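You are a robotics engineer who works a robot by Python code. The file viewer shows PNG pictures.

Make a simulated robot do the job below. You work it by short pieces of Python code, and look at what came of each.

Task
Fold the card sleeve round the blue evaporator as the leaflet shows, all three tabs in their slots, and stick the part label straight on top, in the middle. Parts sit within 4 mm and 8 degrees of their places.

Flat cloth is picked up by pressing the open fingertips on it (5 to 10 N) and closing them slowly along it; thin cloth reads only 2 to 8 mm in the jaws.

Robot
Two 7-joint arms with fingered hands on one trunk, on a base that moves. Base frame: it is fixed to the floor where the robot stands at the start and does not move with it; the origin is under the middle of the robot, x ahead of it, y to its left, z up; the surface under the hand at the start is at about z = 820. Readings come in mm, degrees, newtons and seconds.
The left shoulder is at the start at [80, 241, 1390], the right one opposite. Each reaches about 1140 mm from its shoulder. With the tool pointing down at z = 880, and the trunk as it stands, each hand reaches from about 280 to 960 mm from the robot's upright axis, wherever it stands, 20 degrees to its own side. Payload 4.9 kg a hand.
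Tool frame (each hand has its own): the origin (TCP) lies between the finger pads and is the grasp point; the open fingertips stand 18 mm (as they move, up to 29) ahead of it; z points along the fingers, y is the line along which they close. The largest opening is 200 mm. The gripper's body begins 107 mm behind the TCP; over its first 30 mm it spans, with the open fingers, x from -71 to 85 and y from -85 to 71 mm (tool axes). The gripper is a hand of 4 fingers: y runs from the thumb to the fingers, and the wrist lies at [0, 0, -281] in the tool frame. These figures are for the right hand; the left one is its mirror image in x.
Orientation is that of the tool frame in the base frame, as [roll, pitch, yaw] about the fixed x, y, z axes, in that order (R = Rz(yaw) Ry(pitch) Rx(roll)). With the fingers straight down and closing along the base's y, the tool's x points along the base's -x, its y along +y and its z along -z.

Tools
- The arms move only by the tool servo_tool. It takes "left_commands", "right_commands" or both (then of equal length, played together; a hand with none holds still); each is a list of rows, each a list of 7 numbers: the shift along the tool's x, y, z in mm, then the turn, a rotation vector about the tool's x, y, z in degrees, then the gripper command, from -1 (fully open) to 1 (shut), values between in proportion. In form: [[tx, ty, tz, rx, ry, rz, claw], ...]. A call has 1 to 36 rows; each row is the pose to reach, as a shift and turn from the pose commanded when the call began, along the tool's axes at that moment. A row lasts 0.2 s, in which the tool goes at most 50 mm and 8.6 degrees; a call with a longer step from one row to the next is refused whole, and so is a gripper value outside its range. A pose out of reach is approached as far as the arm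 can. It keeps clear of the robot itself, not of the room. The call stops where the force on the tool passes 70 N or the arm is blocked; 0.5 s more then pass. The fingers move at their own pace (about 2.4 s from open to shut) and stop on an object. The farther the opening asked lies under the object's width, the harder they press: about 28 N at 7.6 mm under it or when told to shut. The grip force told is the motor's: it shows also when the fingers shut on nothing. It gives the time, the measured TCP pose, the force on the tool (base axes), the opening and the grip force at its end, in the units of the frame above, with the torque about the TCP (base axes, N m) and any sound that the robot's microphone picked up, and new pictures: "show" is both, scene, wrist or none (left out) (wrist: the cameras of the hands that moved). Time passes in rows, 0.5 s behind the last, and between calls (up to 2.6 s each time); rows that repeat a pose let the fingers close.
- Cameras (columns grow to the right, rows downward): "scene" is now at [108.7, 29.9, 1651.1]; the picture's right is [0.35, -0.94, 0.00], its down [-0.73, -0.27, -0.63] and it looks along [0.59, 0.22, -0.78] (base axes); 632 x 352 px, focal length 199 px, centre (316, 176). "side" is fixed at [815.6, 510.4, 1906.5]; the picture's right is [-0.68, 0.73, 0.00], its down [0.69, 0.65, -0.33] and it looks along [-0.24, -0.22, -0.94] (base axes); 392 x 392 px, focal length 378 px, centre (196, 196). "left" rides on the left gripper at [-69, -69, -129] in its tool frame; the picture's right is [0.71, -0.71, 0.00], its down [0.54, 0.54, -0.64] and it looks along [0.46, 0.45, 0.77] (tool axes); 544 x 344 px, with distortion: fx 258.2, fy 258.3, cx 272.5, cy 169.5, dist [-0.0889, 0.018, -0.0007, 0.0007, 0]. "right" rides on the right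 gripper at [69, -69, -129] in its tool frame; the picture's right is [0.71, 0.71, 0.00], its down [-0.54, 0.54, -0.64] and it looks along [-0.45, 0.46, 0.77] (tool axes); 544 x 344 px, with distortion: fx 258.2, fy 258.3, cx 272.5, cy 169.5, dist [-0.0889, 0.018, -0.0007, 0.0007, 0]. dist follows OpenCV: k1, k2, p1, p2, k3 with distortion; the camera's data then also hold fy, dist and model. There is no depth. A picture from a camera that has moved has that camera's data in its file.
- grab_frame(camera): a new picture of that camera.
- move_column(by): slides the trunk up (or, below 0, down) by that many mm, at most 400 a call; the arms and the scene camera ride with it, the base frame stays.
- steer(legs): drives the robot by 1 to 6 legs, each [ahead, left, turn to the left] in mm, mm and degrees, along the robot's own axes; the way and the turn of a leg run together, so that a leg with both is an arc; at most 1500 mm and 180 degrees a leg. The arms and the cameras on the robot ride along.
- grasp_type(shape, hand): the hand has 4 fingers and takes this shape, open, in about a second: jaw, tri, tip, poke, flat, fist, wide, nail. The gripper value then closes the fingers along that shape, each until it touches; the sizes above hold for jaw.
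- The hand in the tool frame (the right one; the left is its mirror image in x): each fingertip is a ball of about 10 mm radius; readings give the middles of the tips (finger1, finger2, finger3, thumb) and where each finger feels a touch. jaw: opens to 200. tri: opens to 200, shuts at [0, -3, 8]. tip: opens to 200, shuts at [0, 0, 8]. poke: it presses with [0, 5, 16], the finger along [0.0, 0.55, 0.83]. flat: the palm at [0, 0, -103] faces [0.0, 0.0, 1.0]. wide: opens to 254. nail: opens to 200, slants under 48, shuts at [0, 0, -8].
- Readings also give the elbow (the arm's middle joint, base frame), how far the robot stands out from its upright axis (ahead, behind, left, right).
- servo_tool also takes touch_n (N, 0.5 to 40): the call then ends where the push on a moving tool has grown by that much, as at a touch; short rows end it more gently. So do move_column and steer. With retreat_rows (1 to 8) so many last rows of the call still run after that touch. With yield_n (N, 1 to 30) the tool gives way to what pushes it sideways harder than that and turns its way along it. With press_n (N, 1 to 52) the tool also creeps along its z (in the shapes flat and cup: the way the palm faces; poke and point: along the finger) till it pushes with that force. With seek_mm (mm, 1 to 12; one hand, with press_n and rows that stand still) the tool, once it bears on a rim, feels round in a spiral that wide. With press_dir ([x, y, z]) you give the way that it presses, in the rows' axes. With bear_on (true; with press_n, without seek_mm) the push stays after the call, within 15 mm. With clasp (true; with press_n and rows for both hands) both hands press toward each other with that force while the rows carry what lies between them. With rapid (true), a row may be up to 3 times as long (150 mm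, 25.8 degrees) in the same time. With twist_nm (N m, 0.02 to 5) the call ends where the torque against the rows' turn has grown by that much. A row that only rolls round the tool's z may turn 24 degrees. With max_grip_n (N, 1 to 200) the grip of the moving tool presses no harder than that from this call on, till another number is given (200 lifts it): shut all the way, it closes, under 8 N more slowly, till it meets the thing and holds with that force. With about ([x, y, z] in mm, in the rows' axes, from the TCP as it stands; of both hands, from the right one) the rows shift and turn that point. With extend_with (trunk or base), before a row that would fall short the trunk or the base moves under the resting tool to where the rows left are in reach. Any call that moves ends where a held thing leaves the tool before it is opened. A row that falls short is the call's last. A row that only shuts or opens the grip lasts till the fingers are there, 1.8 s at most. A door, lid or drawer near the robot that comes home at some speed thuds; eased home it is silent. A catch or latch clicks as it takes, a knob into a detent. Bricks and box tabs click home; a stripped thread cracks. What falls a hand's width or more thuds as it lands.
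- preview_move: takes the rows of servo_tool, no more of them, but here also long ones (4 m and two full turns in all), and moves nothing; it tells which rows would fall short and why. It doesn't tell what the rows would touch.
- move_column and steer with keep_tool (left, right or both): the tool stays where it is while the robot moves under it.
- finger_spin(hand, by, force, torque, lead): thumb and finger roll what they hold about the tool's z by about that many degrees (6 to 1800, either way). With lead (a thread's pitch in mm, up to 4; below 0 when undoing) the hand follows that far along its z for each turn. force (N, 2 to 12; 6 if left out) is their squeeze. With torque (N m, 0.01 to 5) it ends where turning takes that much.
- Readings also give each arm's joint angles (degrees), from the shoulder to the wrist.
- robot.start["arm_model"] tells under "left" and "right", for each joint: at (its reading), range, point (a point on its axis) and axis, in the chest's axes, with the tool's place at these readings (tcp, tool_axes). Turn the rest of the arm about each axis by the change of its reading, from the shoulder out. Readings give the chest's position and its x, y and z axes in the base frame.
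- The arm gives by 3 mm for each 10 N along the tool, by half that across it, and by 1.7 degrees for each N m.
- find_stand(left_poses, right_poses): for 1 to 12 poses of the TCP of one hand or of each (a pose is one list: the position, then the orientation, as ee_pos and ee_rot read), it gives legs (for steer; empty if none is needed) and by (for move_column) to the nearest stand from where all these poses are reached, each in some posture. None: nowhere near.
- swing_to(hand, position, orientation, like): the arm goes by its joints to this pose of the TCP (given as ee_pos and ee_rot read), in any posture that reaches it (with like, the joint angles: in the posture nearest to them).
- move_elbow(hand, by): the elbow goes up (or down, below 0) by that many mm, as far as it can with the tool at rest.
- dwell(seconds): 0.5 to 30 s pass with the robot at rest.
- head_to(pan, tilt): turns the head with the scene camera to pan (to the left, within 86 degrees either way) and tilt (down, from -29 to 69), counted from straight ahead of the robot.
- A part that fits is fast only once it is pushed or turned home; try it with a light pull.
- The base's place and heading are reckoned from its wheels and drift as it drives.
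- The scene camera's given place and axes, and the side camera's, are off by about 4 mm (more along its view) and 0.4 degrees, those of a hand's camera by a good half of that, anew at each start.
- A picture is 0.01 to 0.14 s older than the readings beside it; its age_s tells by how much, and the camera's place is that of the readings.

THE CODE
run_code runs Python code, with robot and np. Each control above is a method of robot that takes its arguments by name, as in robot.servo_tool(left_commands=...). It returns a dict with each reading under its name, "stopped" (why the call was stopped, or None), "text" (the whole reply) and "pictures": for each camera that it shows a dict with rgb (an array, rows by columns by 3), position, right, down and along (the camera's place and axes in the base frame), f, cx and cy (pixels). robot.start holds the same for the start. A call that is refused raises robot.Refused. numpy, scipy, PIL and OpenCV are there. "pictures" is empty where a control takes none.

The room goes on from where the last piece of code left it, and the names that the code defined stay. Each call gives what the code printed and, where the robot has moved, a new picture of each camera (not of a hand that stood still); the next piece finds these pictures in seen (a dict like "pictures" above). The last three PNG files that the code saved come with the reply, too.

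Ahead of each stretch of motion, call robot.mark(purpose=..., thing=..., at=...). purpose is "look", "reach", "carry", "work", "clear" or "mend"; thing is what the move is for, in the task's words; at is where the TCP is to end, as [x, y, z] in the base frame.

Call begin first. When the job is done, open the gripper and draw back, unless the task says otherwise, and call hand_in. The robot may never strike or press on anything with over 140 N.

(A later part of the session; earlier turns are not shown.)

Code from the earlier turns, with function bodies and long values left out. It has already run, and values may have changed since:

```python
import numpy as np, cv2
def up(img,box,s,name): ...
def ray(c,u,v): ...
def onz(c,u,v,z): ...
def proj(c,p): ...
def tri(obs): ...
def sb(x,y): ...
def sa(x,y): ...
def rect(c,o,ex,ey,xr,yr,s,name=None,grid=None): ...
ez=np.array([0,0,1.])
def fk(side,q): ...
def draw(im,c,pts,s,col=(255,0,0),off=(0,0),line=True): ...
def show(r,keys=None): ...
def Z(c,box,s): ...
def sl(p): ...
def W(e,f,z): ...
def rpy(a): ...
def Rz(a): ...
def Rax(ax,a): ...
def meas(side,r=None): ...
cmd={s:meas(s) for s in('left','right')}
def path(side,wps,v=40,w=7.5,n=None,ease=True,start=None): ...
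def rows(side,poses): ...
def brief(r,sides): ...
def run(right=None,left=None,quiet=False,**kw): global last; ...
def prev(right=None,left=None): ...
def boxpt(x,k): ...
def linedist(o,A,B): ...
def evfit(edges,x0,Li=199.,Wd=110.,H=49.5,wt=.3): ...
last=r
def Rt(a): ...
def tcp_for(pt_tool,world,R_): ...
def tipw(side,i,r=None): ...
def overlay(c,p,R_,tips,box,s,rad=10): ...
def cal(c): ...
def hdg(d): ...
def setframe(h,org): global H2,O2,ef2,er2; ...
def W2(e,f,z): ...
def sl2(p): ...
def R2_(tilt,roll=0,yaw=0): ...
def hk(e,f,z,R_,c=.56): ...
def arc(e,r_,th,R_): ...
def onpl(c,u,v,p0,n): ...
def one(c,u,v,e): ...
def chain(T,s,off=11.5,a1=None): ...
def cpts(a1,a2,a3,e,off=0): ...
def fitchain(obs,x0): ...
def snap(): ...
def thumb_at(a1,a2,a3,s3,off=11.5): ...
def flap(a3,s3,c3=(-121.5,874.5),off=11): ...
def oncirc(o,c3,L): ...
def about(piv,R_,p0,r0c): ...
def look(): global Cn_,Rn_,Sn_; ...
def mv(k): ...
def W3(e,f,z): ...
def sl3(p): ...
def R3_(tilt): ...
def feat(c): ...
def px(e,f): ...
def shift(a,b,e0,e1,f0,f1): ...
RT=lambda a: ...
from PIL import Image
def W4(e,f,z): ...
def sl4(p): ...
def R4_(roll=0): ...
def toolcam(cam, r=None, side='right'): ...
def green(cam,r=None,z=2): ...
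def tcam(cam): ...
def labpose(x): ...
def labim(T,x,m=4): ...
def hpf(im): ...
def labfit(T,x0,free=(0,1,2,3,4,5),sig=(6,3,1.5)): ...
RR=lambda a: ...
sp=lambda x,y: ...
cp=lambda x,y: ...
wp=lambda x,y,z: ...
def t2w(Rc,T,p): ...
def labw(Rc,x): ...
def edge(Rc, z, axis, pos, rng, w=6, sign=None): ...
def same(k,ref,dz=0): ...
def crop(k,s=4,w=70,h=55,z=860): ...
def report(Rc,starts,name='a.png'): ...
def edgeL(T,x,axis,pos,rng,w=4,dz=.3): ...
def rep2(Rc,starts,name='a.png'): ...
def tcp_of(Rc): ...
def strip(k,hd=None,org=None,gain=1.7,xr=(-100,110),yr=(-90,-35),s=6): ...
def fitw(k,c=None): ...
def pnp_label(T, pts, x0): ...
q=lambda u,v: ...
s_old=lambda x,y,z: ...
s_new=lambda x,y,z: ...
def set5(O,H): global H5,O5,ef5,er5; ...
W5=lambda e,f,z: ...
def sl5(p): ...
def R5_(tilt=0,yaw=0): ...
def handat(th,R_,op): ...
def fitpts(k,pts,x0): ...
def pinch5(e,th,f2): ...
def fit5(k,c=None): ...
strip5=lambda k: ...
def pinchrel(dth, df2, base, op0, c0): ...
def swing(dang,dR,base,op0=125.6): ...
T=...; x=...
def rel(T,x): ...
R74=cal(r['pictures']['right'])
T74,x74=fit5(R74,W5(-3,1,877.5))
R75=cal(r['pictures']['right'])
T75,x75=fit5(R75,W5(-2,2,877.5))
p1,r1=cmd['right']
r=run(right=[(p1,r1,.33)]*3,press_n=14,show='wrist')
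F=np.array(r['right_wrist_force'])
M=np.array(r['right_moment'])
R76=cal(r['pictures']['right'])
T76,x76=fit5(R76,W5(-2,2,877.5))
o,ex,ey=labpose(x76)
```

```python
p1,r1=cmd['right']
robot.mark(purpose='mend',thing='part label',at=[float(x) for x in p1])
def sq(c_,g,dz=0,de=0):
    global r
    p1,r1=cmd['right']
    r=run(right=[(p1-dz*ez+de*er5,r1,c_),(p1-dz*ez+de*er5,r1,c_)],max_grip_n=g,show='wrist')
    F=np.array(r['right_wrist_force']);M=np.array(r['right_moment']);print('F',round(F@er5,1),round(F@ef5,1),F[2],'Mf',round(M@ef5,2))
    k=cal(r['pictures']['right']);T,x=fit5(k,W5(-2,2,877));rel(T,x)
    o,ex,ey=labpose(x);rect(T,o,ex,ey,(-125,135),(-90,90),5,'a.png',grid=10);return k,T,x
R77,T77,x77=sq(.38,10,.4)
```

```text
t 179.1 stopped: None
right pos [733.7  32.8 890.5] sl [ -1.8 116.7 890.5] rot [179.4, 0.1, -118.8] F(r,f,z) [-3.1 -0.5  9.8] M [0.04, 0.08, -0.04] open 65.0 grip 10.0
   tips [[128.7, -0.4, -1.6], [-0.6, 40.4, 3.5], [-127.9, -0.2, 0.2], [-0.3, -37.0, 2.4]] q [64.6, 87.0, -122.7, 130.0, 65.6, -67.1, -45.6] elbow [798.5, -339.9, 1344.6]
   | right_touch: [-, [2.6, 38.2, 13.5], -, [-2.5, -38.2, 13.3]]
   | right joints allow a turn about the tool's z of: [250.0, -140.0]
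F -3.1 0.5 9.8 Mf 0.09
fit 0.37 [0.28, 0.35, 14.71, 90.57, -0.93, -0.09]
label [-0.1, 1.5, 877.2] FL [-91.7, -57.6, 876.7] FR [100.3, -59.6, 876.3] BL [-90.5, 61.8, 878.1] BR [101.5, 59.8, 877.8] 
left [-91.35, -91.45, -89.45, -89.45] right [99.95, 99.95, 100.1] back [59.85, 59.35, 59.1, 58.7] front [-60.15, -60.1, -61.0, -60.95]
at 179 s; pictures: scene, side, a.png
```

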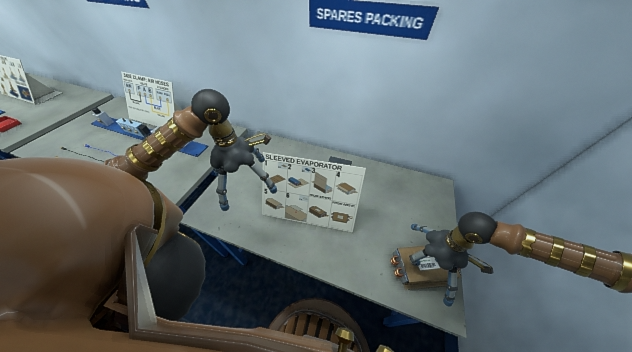

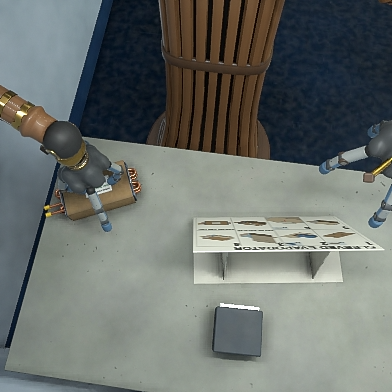

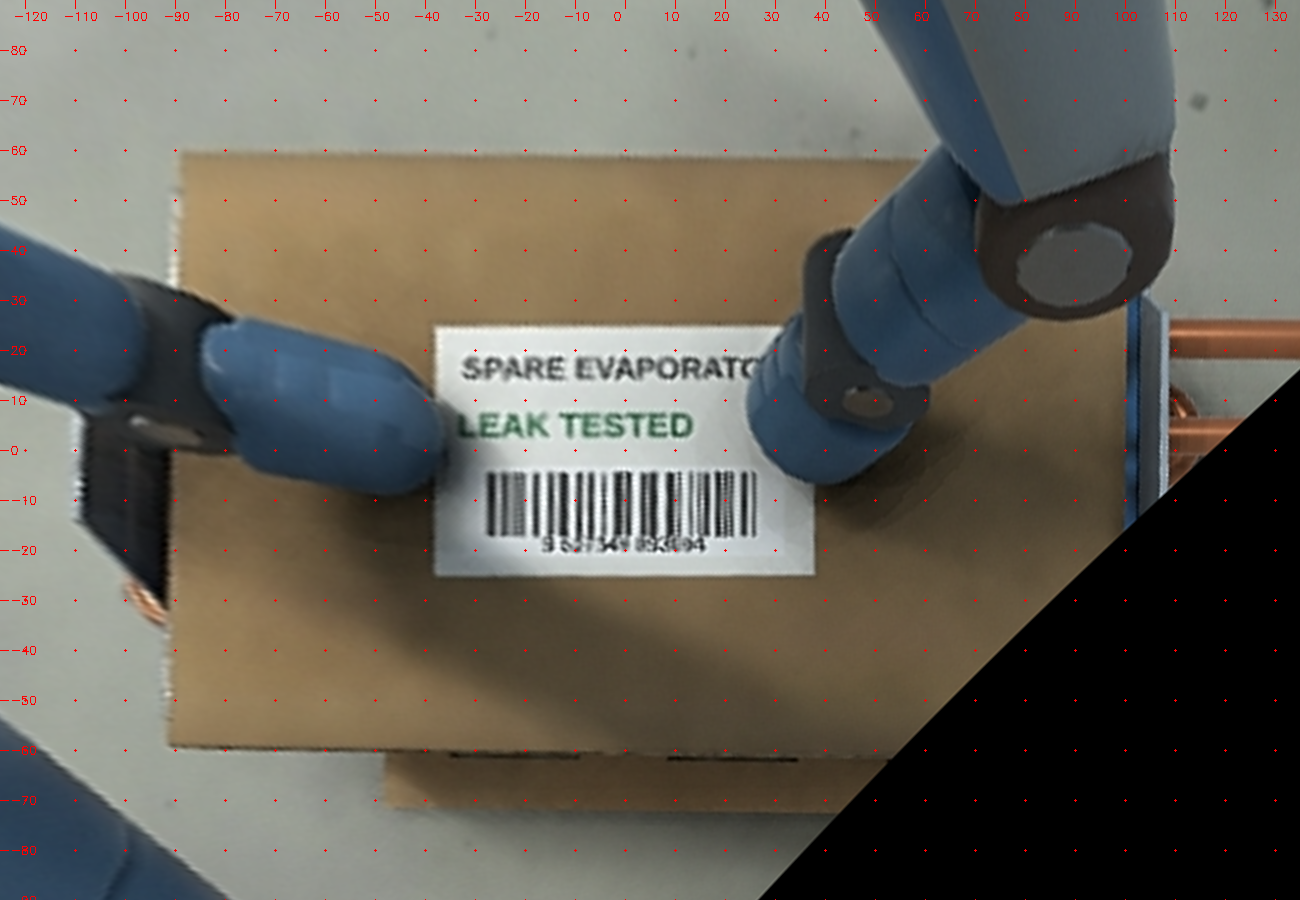

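```python
p1,r1=cmd['right']
rt=Rax(ef5,3)*r1
pe=p1+37.7*er5+5.5*ez
robot.mark(purpose='mend',thing='part label',at=[float(x) for x in pe])
P=[(p1+de*er5+dz*ez,Rax(ef5,a)*r1,c_) for de,dz,a,c_ in ((0,2.2,0,.33),(0,8,0,.25),(3,18,0,.1),(12,26,0,-.06),(24,27,.5,-.22),(33,27,1,-.38),(37.7,24,2,-.42),(37.7,14,3,-.42),(37.7,7,3,-.42),(37.7,5.5,3,-.42))]
r=run(right=P,max_grip_n=12,show='wrist')
def look(name='a.png'):
    F=np.array(r['right_wrist_force']);M=np.array(r['right_moment']);print('F',round(F@er5,1),round(F@ef5,1),F[2],'Mf',round(M@ef5,2))
    k=cal(r['pictures']['right']);T,x=fit5(k,LC);rel(T,x)
    o,ex,ey=labpose(x);rect(T,o,ex,ey,(-125,135),(-90,90),5,name,grid=10);return k,T,x
LC=W5(0,1.5,877)
R78,T78,x78=look()
print([sl5(tipw('right',i)).round(1).tolist() for i in range(4)])
```

```text
t 181.6 stopped: None
right pos [767.9  15.2 895.1] sl [ 34.7 129.  895.1] rot [177.5, 0.2, -118.6] F(r,f,z) [-4.1 -1.8  9.4] M [-0.31, -0.66, -0.02] open 143.1 grip 0.0
   tips [[146.5, 0.0, -12.6], [0.2, 80.2, 8.3], [-140.4, -0.5, -7.5], [-0.3, -85.0, 6.9]] q [68.3, 88.4, -121.6, 126.4, 70.7, -64.3, -54.6] elbow [786.8, -367.5, 1357.8]
   | right_touch: [-, -, -, [0.1, -85.8, 15.3]]
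   | right joints allow a turn about the tool's z of: [260.0, -130.0]
F -4.4 -0.5 9.4 Mf -0.73
fit 1.23 [0.58, 32.23, 24.62, 94.64, -12.61, 8.03]
label [5.3, 2.9, 873.3] FL [-88.7, -48.6, 853.5] FR [99.4, -65.9, 887.7] BL [-79.1, 70.2, 860.6] BR [109.0, 52.8, 894.9] 
left [-97.35, -97.35, -97.3, -97.25] right [97.6, 94.85, 101.35] back [62.4, 60.7, 58.05, 56.2] front [-59.65, -59.8, -60.95, -59.25]
[[40.6, -144.1, 907.2], [-41.3, 1.8, 890.3], [39.3, 142.8, 903.1], [123.8, 3.3, 884.5]]
at 182 s; pictures: scene, right, side, a.png
```

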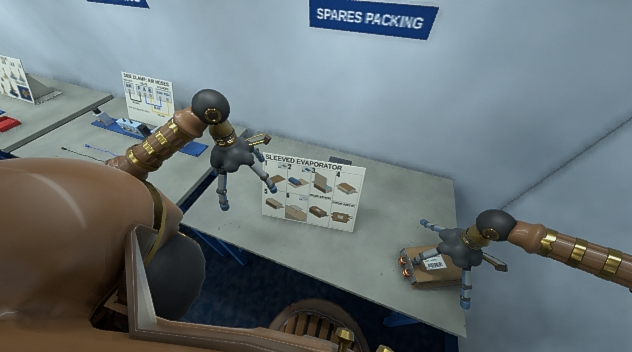

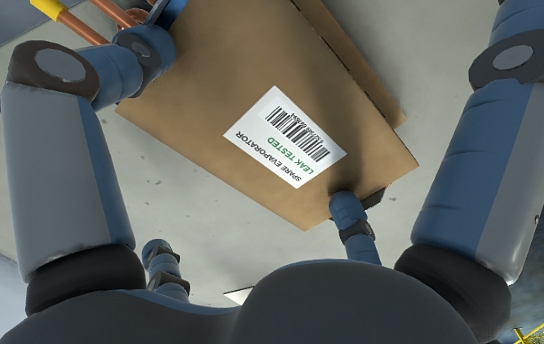

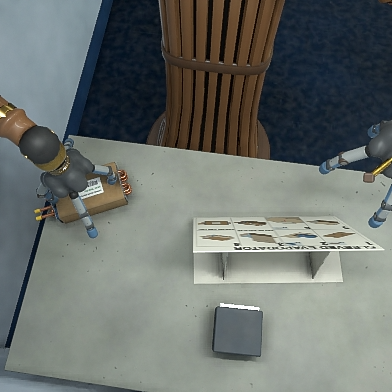

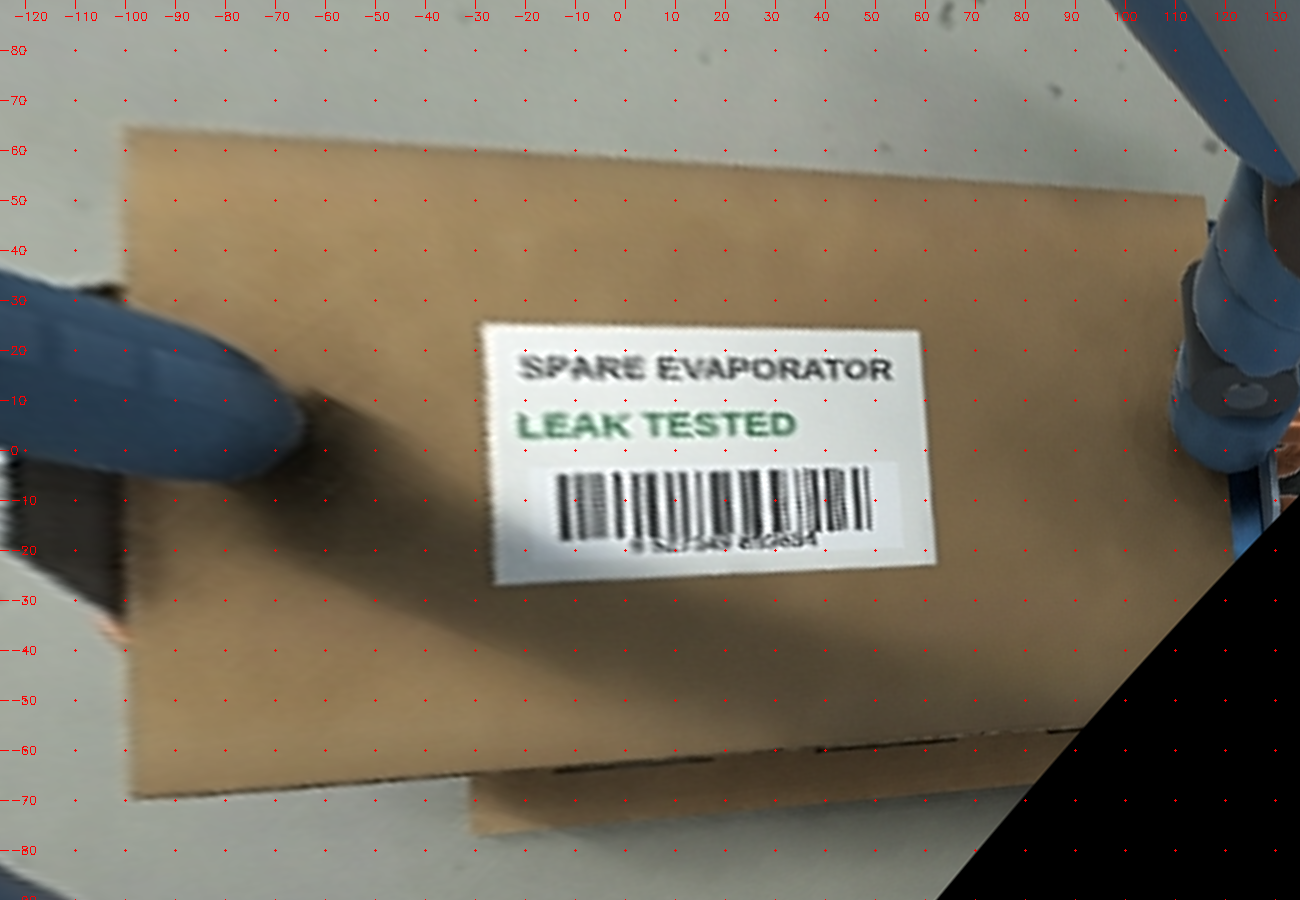

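```python
R78,C78,S78=snap()
T78,x78=fit5(R78,W5(20,1.5,877));rel(T78,x78)
o,ex,ey=labpose(x78);rect(T78,o,ex,ey,(-125,150),(-90,90),5,'a.png',grid=10)
up(R78['rgb'],(60,0,240,130),7,'b.png')
up(S78['rgb'],(20,130,150,245),9,'c.png')
print(sl5(tcp_of(R78)[0]))
```

```text
fit 0.43 [-1.44, 12.32, 19.84, 89.82, -2.26, 1.31]
label [25.5, 1.0, 877.3] FL [-65.1, -59.6, 876.7] FR [126.9, -58.3, 876.0] BL [-65.8, 59.7, 878.5] BR [126.1, 61.0, 877.8] 
left [-91.6, -91.55, -89.65, -89.2] right [100.0, 95.05, 100.2] back [59.5, 59.2, 58.9, 58.75] front [-60.4, -60.15, -60.65, -61.1]
[ 38.7   2.4 896.6]
at 182 s; pictures: a.png, b.png, c.png
```

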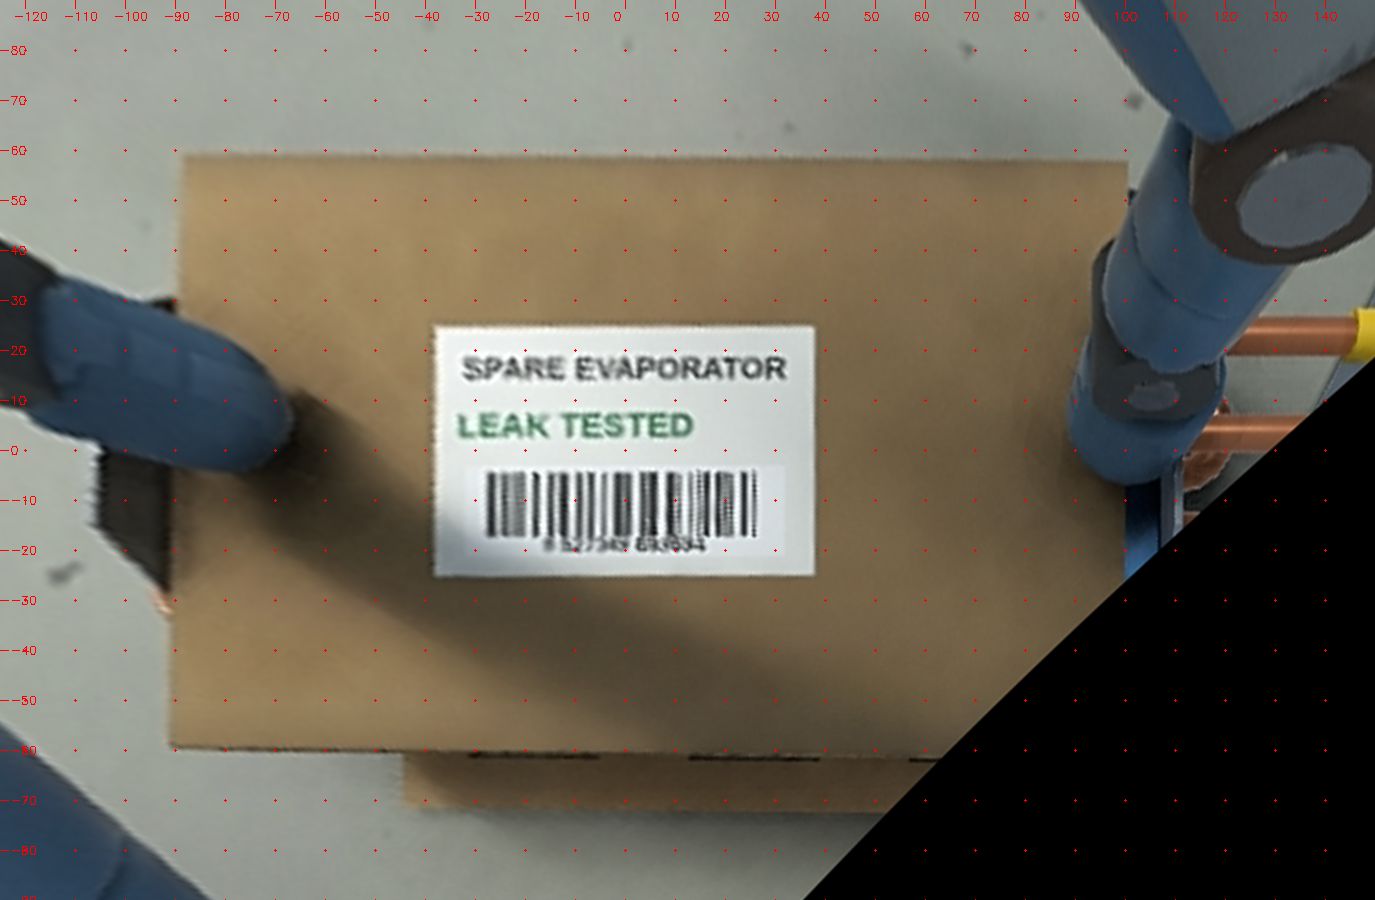

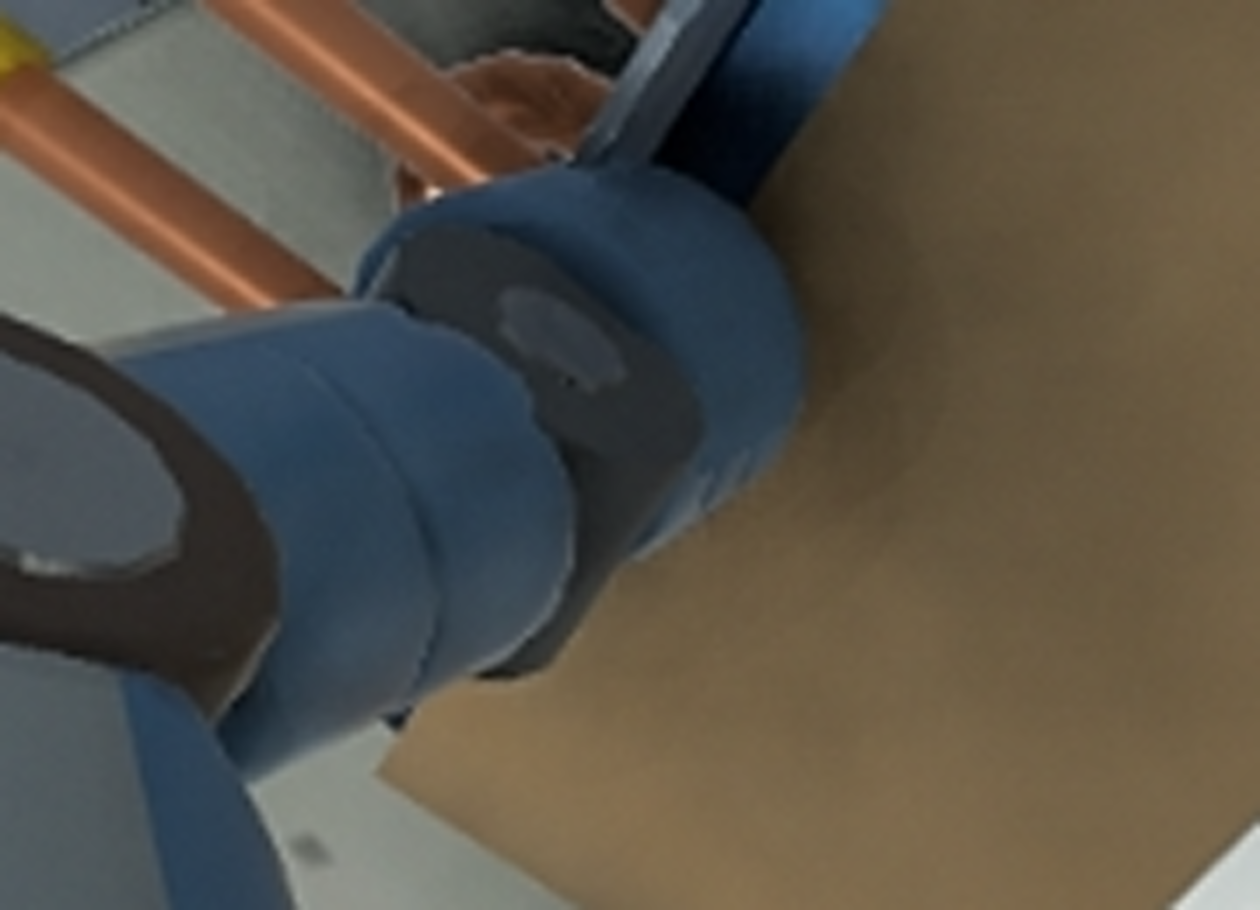

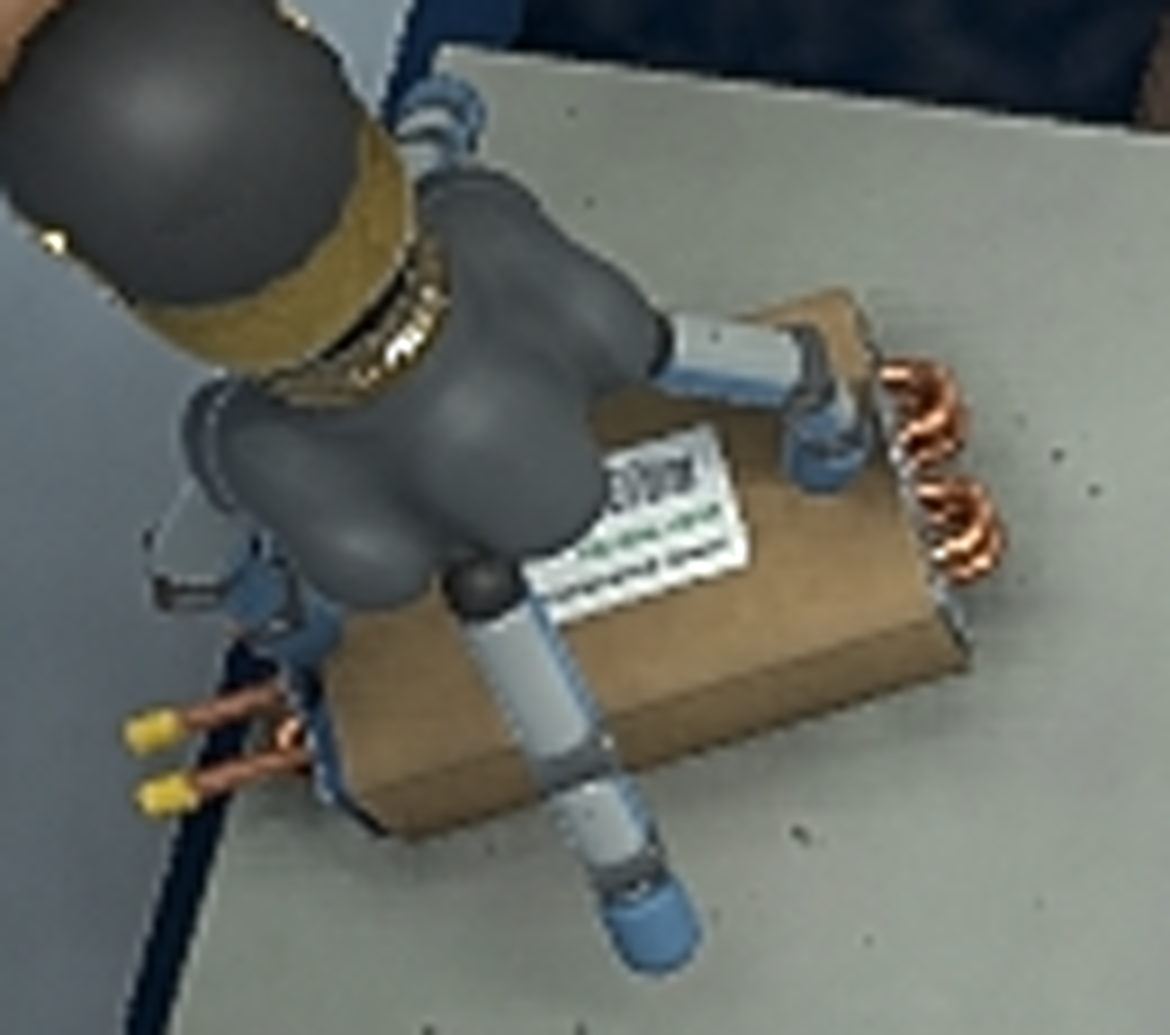

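```python
LC=W5(25.5,1,877)
R_,C_,S_=snap()
T,x=fit5(R_,LC);rel(T,x)
Image.fromarray(cv2.resize(R_['rgb'],None,fx=2,fy=2,interpolation=cv2.INTER_CUBIC)).save('a.png')
Image.fromarray(cv2.resize(S_['rgb'],None,fx=2.5,fy=2.5,interpolation=cv2.INTER_CUBIC)).save('b.png')
Image.fromarray(cv2.resize(C_['rgb'],None,fx=2,fy=2,interpolation=cv2.INTER_CUBIC)).save('c.png')
print(last['text'])
```

```text
Traceback (most recent call last):
  File "code150", line 3, in <module>
    T,x=fit5(R_,LC);rel(T,x)
        ~~~~^^^^^^^
  File "code133", line 16, in fit5
    x,qq=labfit(T,[-c0[0],c0[1],c0[2],Rl[2],Rl[1],Rl[0]],sig=(10,6,3,1.5));print('fit',qq,x.tolist());o,ex,ey=labpose(x)
         ~~~~~~^^^^^^^^^^^^^^^^^^^^^^^^^^^^^^^^^^^^^^^^^^^^^^^^^^^^^^^^^^^
  File "code98", line 17, in labfit
    xs=np.arange(-42,42,1/S_);ys=np.arange(29,-29,-1/S_);X,Y=np.meshgrid(xs,ys)
                        ~^~~
TypeError: unsupported operand type(s) for /: 'int' and 'dict'
at 182 s; pictures: none, as the robot has not moved
```

```python
SD=S_;S_=4
T,x=fit5(R_,LC);rel(T,x)
Image.fromarray(cv2.resize(R_['rgb'],None,fx=2,fy=2,interpolation=cv2.INTER_CUBIC)).save('a.png')
Image.fromarray(cv2.resize(SD['rgb'],None,fx=2.5,fy=2.5,interpolation=cv2.INTER_CUBIC)).save('b.png')
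Image.fromarray(cv2.resize(C_['rgb'],None,fx=2,fy=2,interpolation=cv2.INTER_CUBIC)).save('c.png')
print(last['text'])
```

```text
fit 0.43 [-1.44, 12.32, 19.84, 89.82, -2.27, 1.32]
label [25.5, 1.0, 877.3] FL [-65.1, -59.6, 876.7] FR [126.9, -58.3, 876.1] BL [-65.8, 59.7, 878.5] BR [126.1, 61.0, 877.9] 
left [-91.6, -91.55, -89.65, -89.35] right [100.0, 94.85, 96.15] back [59.5, 59.2, 58.9, 58.75] front [-60.4, -60.15, -60.65, -61.1]
time_s: 181.6
left_ee_pos: [305.8, 583.5, 1110.0]
left_ee_rot: [-179.5, 0.1, -145.5]
left_wrist_force: [-0.4, -0.5, 0.3]
left_moment: [0.02, -0.01, 0.0]
left_opening: 200.2
left_grasp_force: 0.0
left_shape: jaw
left_fingertips: [[-110.4, -0.4, 8.0], [0.5, 109.4, 7.9], [110.5, 0.1, 7.8], [0.4, -110.8, 8.4]]
left_joint angles: [-90.5, -66.3, 102.2, 139.5, 82.7, -115.2, 135.8]
left_elbow: [-72.0, 616.6, 1219.2]
right_ee_pos: [767.9, 15.2, 895.1]
right_ee_rot: [177.5, 0.2, -118.6]
right_wrist_force: [-4.1, 1.7, 9.4]
right_moment: [-0.31, -0.66, -0.02]
right_opening: 143.1
right_grasp_force: 0.0
right_shape: nail
right_fingertips: [[146.5, 0.0, -12.6], [0.2, 80.2, 8.3], [-140.4, -0.5, -7.5], [-0.3, -85.0, 6.9]]
right_touch: [-, -, -, [0.1, -85.8, 15.3]]
right_joint angles: [68.3, 88.4, -121.6, 126.4, 70.7, -64.3, -54.6]
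right_elbow: [786.8, -367.5, 1357.8]
right joints allow a turn about the tool's z of: [260.0, -130.0]
trunk travel left (down, up): [-409.0, 431.0]
robot x, y, heading: [196.9, 3.7, 34.2]
stands out: [620.0, 300.0, 747.0, 726.0]
chest position: [195.2, 9.0, 1390.8]
chest axes: [[0.825, 0.5651, -0.0022], [-0.5652, 0.825, -0.0011], [0.0012, 0.0021, 1.0]]
head pan, tilt: [20.6, 50.7]
at 182 s; pictures: a.png, b.png, c.png
```

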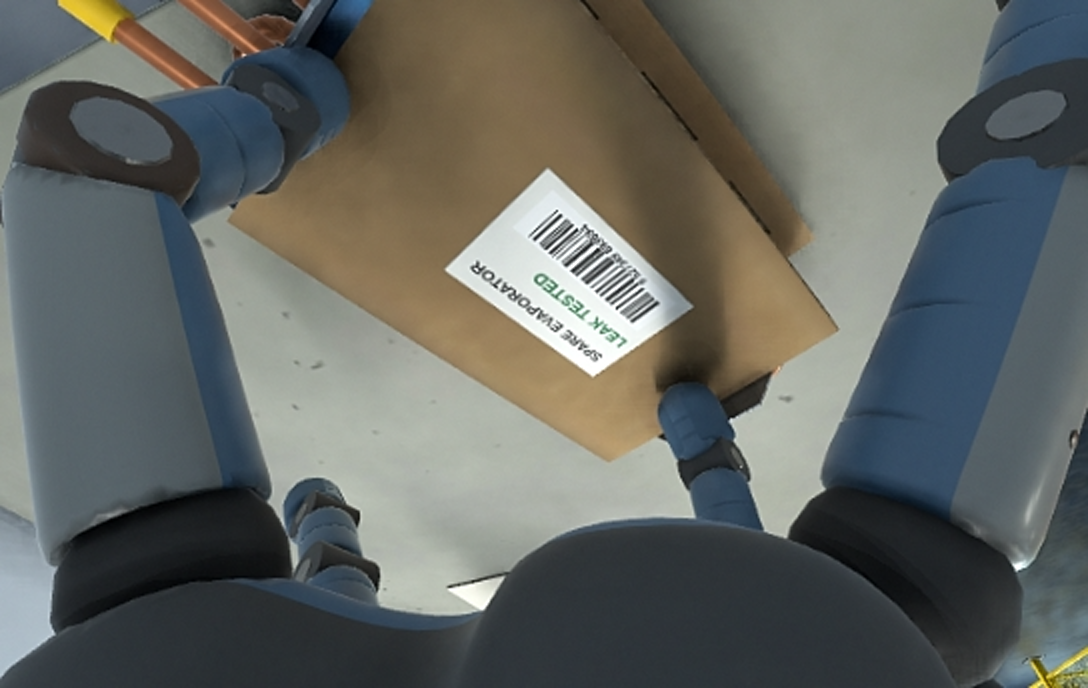

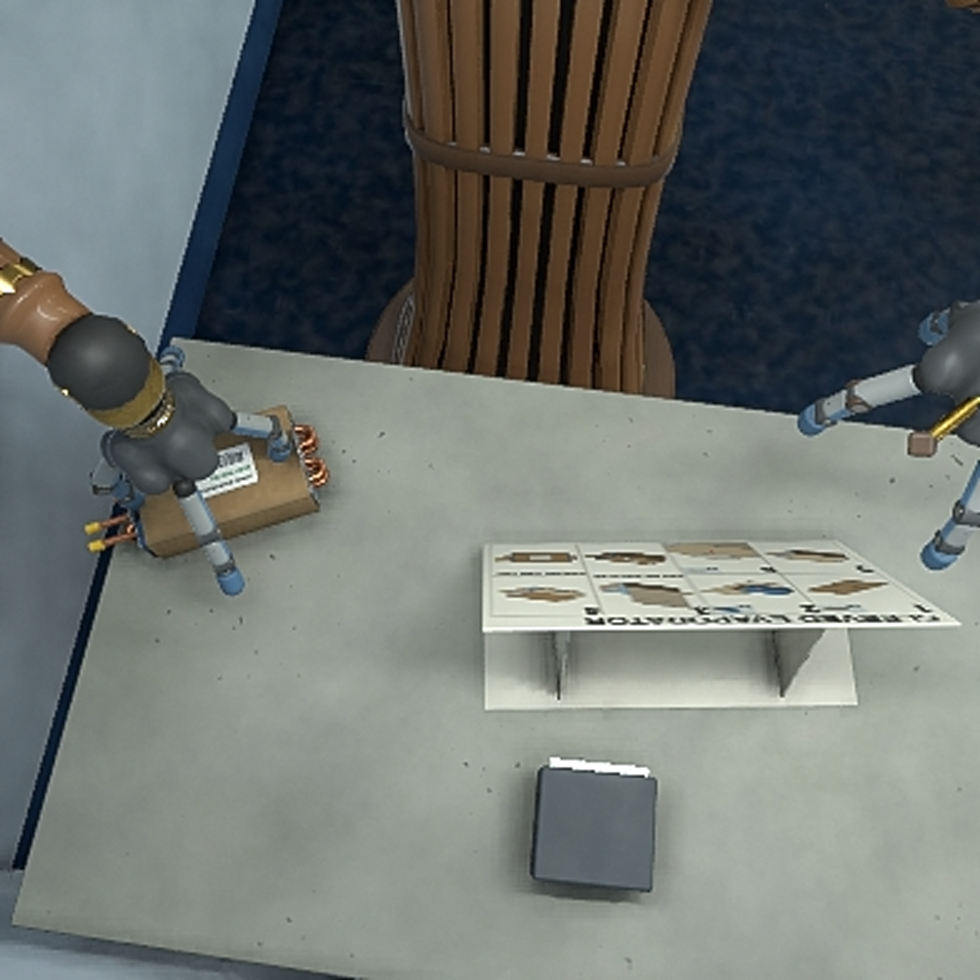

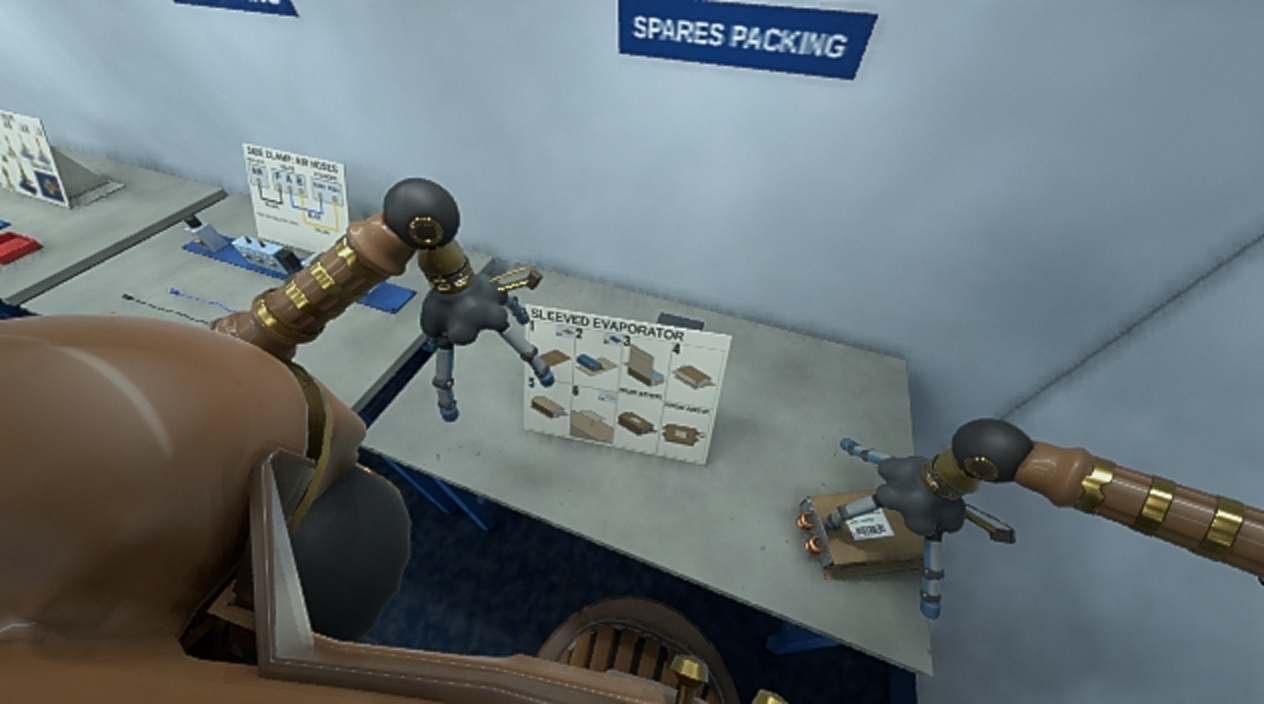

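```python
R0k=R_
p1,r1=cmd['right']
print(sl5(p1),sl5(meas('right')[0]))
tg=p1+36*ez-2*er5
robot.mark(purpose='mend',thing='part label',at=[float(v) for v in tg])
r=run(right=[(p1+4*ez-2*er5,r1,-.42),(p1+16*ez-2*er5,r1,-.42),(tg,r1,-.42)],show='both')
k=cal(r['pictures']['right']);T,x=fit5(k,LC);rel(T,x)
Image.fromarray(cv2.resize(k['rgb'],None,fx=2,fy=2,interpolation=cv2.INTER_CUBIC)).save('a.png')
up(k['rgb'],(40,0,240,130),6,'b.png')
print(sl5(tipw('right',1)),sl5(tipw('right',3)))
```

```text
[ 38.2   0.5 897.2] [ 39.2   2.5 895.1]
t 182.8 stopped: None
right pos [765.9  15.7 927.3] sl [ 32.9 127.9 927.3] rot [176.5, 0.2, -118.8] F(r,f,z) [-0.1  0.1  0.1] M [0.04, -0.04, 0.0] open 144.2 grip 0.0
   tips [[146.5, 0.0, -12.6], [0.2, 80.2, 8.3], [-140.4, -0.5, -7.5], [-0.1, -81.0, 8.6]] q [69.0, 91.4, -119.0, 128.4, 75.1, -64.5, -55.2] elbow [787.0, -372.9, 1383.5]
   | right joints allow a turn about the tool's z of: [250.0, -120.0]
fit 0.43 [-1.26, 8.46, 51.73, 89.68, -3.05, 2.28]
label [26.5, 1.0, 877.2] FL [-64.1, -59.7, 876.7] FR [127.9, -58.2, 876.3] BL [-65.0, 59.7, 878.0] BR [127.0, 61.2, 877.7] 
left [-91.85, -91.7, -90.1, -89.4] right [99.9, 100.0, 100.1] back [60.0, 59.65, 59.3, 58.95] front [-60.35, -60.0, -60.75, -60.6]
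[-43.3   1.6 923.9] [117.6   2.3 913.8]
at 183 s; pictures: scene, right, side, a.png, b.png
```

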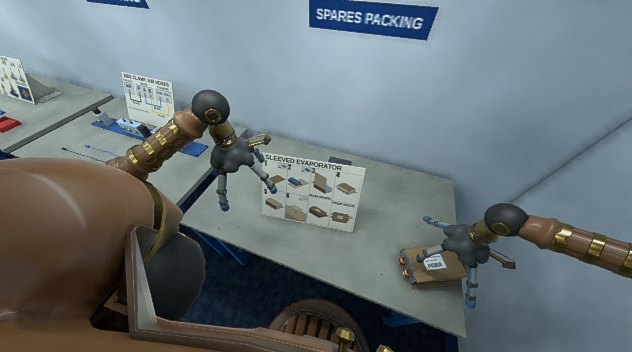

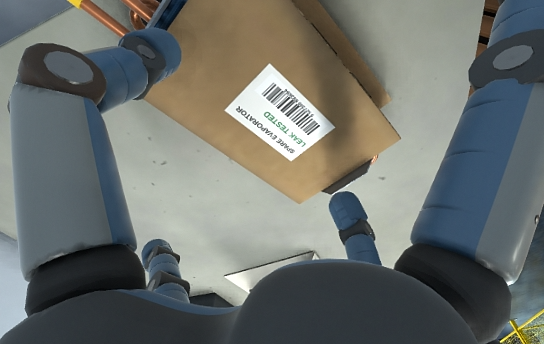

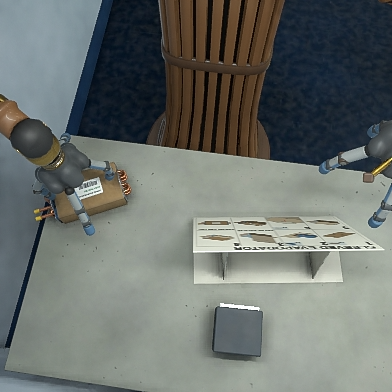

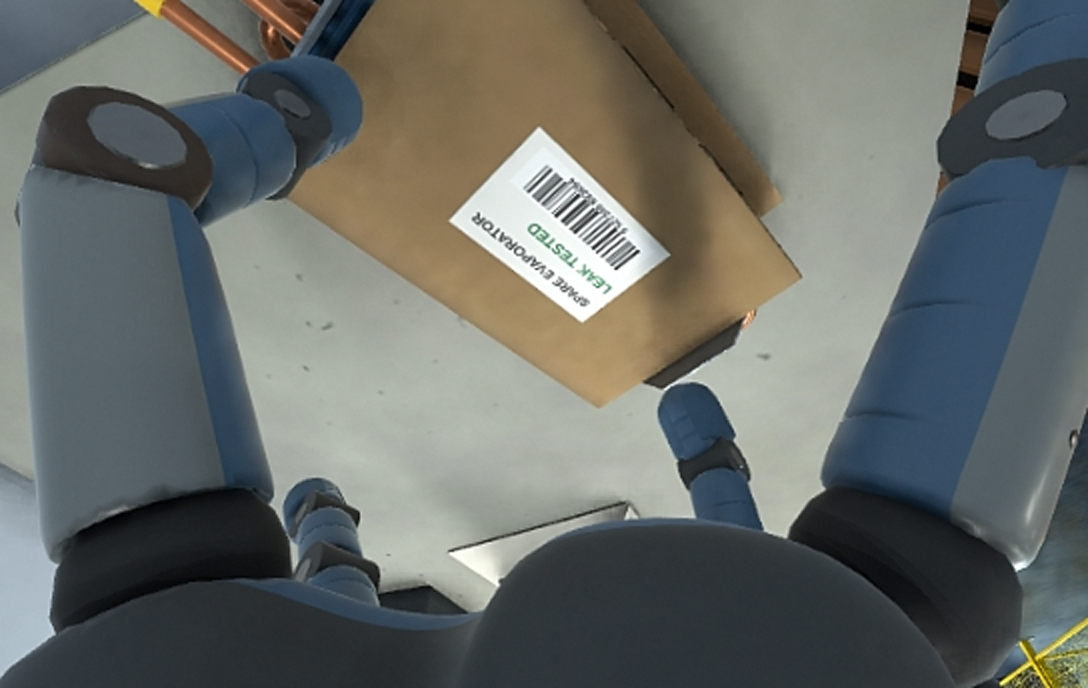

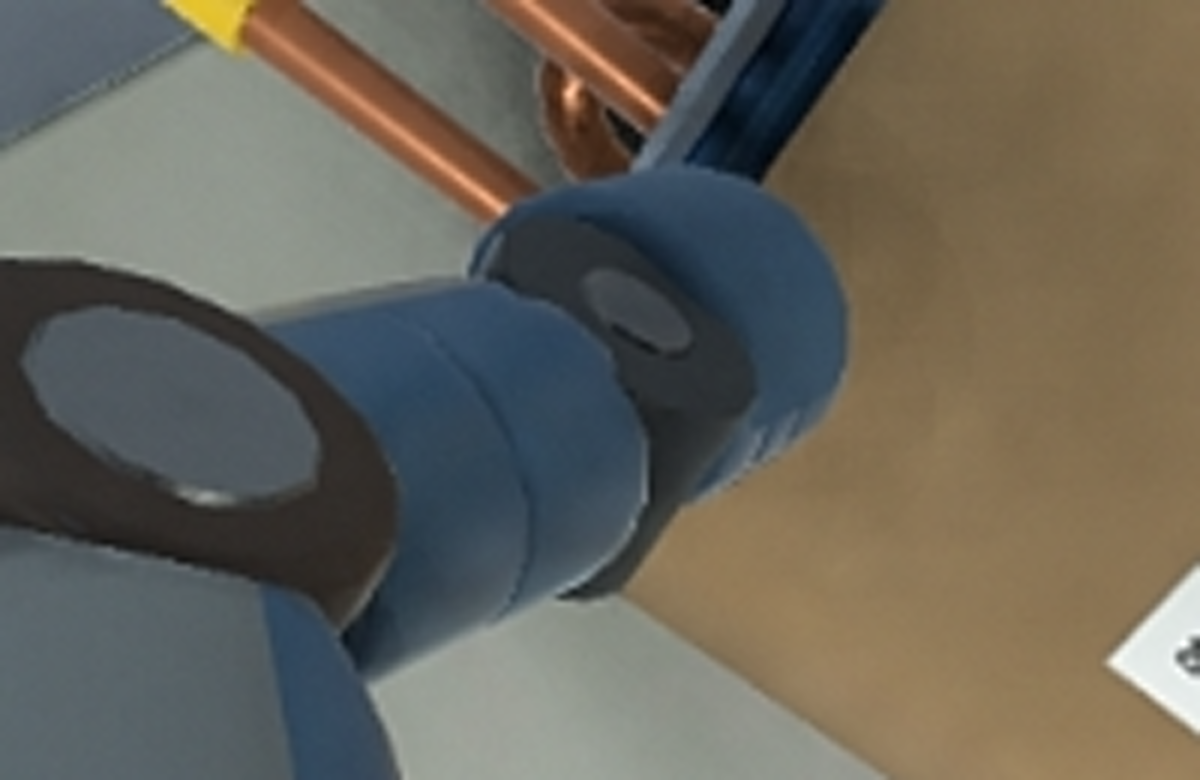

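```python
LC=W5(26.5,1,877)
a=rect(k,W5(-65,1,877),ef5,ez,(-60,60),(-15,30),8,None,grid=5)
b=rect(R0k,W5(-66,1,877),ef5,ez,(-60,60),(-15,30),8,None,grid=5)
Image.fromarray(cv2.convertScaleAbs(np.vstack([a,b]),alpha=1.4)).save('a.png')
a=rect(k,W5(26.5,1,889),er5,ef5,(80,160),(-50,60),7,None,grid=10)
b=rect(R0k,W5(25.5,1,889),er5,ef5,(80,160),(-50,60),7,None,grid=10)
Image.fromarray(cv2.convertScaleAbs(np.hstack([a,b]),alpha=1.4)).save('b.png')
```

```text
at 183 s; pictures: a.png, b.png
```

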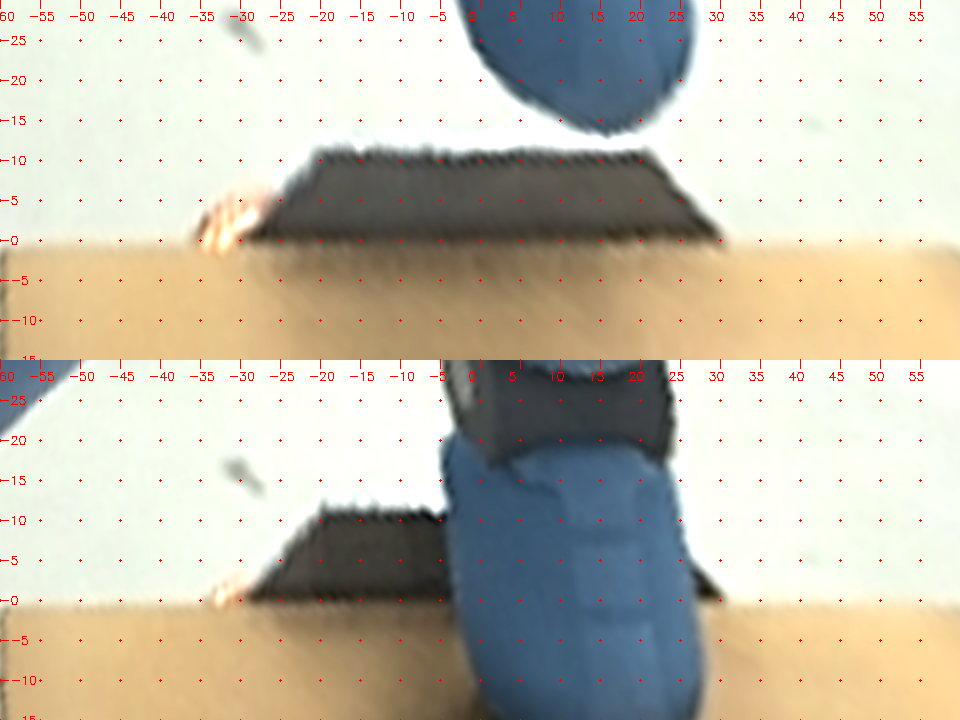

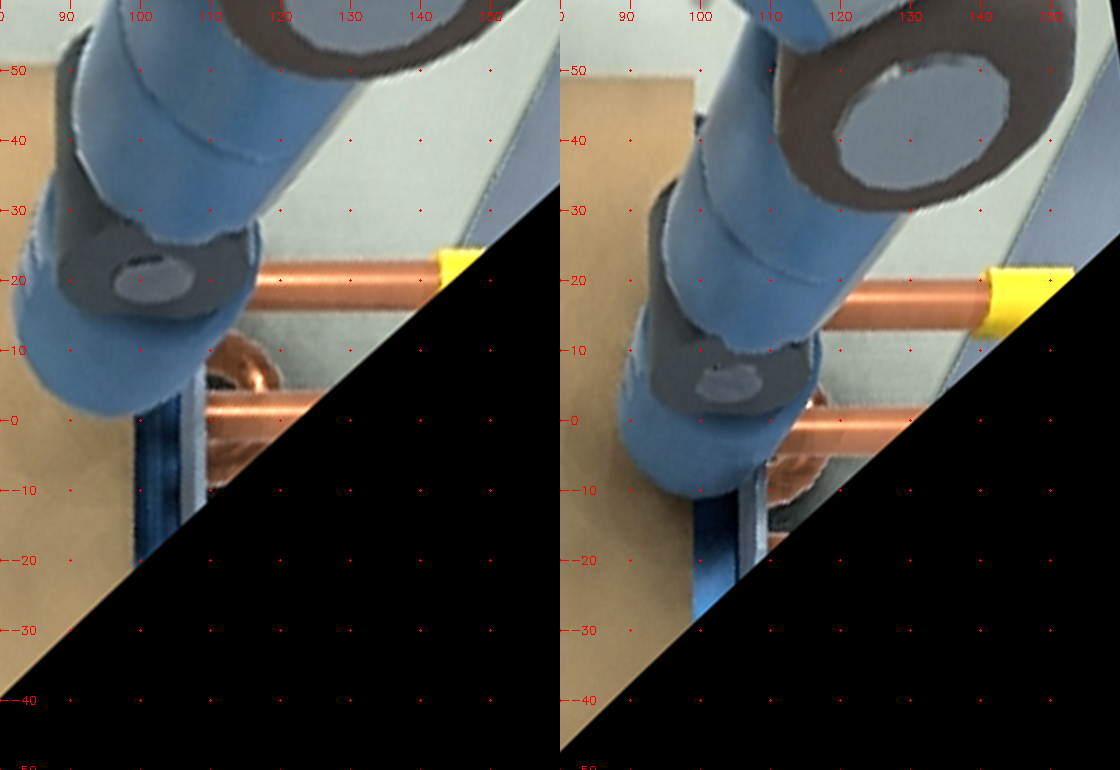

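```python
p1,r1=cmd['right']
print(sl5(p1))
pa=p1+30.5*er5-4*ez
pb=p1+30.5*er5-20*ez
robot.mark(purpose='mend',thing='part label',at=[float(v) for v in pb-14*ez])
r=run(right=[(p1+15*er5,r1,-.5),(p1+30.5*er5-1*ez,r1,-.5),(pa,r1,-.5)],max_grip_n=12,show='wrist')
k=cal(r['pictures']['right']);T,x=fit5(k,LC);rel(T,x)
print(sl5(tipw('right',1)),sl5(tipw('right',3)))
Image.fromarray(cv2.resize(k['rgb'],None,fx=2,fy=2,interpolation=cv2.INTER_CUBIC)).save('a.png')
```

```text
[ 36.2   0.5 933.2]
t 183.9 stopped: None
right pos [792.3  -0.1 924.1] sl [ 62.6 136.  924.1] rot [176.4, 0.3, -118.8] F(r,f,z) [-0.4  0.1  0.4] M [0.01, 0.0, 0.04] open 148.4 grip 0.0
   tips [[146.5, 0.0, -12.6], [-0.3, 85.0, 7.9], [-140.4, -0.5, -7.5], [-0.3, -83.0, 9.4]] q [70.7, 91.8, -118.8, 125.2, 77.1, -63.7, -60.6] elbow [782.0, -384.4, 1385.8]
   | right joints allow a turn about the tool's z of: [250.0, -110.0]
fit 0.55 [-1.16, 39.94, 50.47, 89.76, -3.11, 2.36]
label [25.9, 0.9, 876.4] FL [-64.8, -59.6, 875.7] FR [127.2, -58.6, 875.8] BL [-65.4, 59.8, 877.1] BR [126.6, 60.8, 877.2] 
left [-91.55, -91.45, -89.9, -89.5] right [99.95, 100.05, 100.15] back [59.8, 59.5, 59.3, 59.05] front [-60.4, -60.05, -60.35, -60.95]
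[-17.3   1.  921.6] [150.2   1.4 909.5]
at 184 s; pictures: scene, right, side, a.png
```

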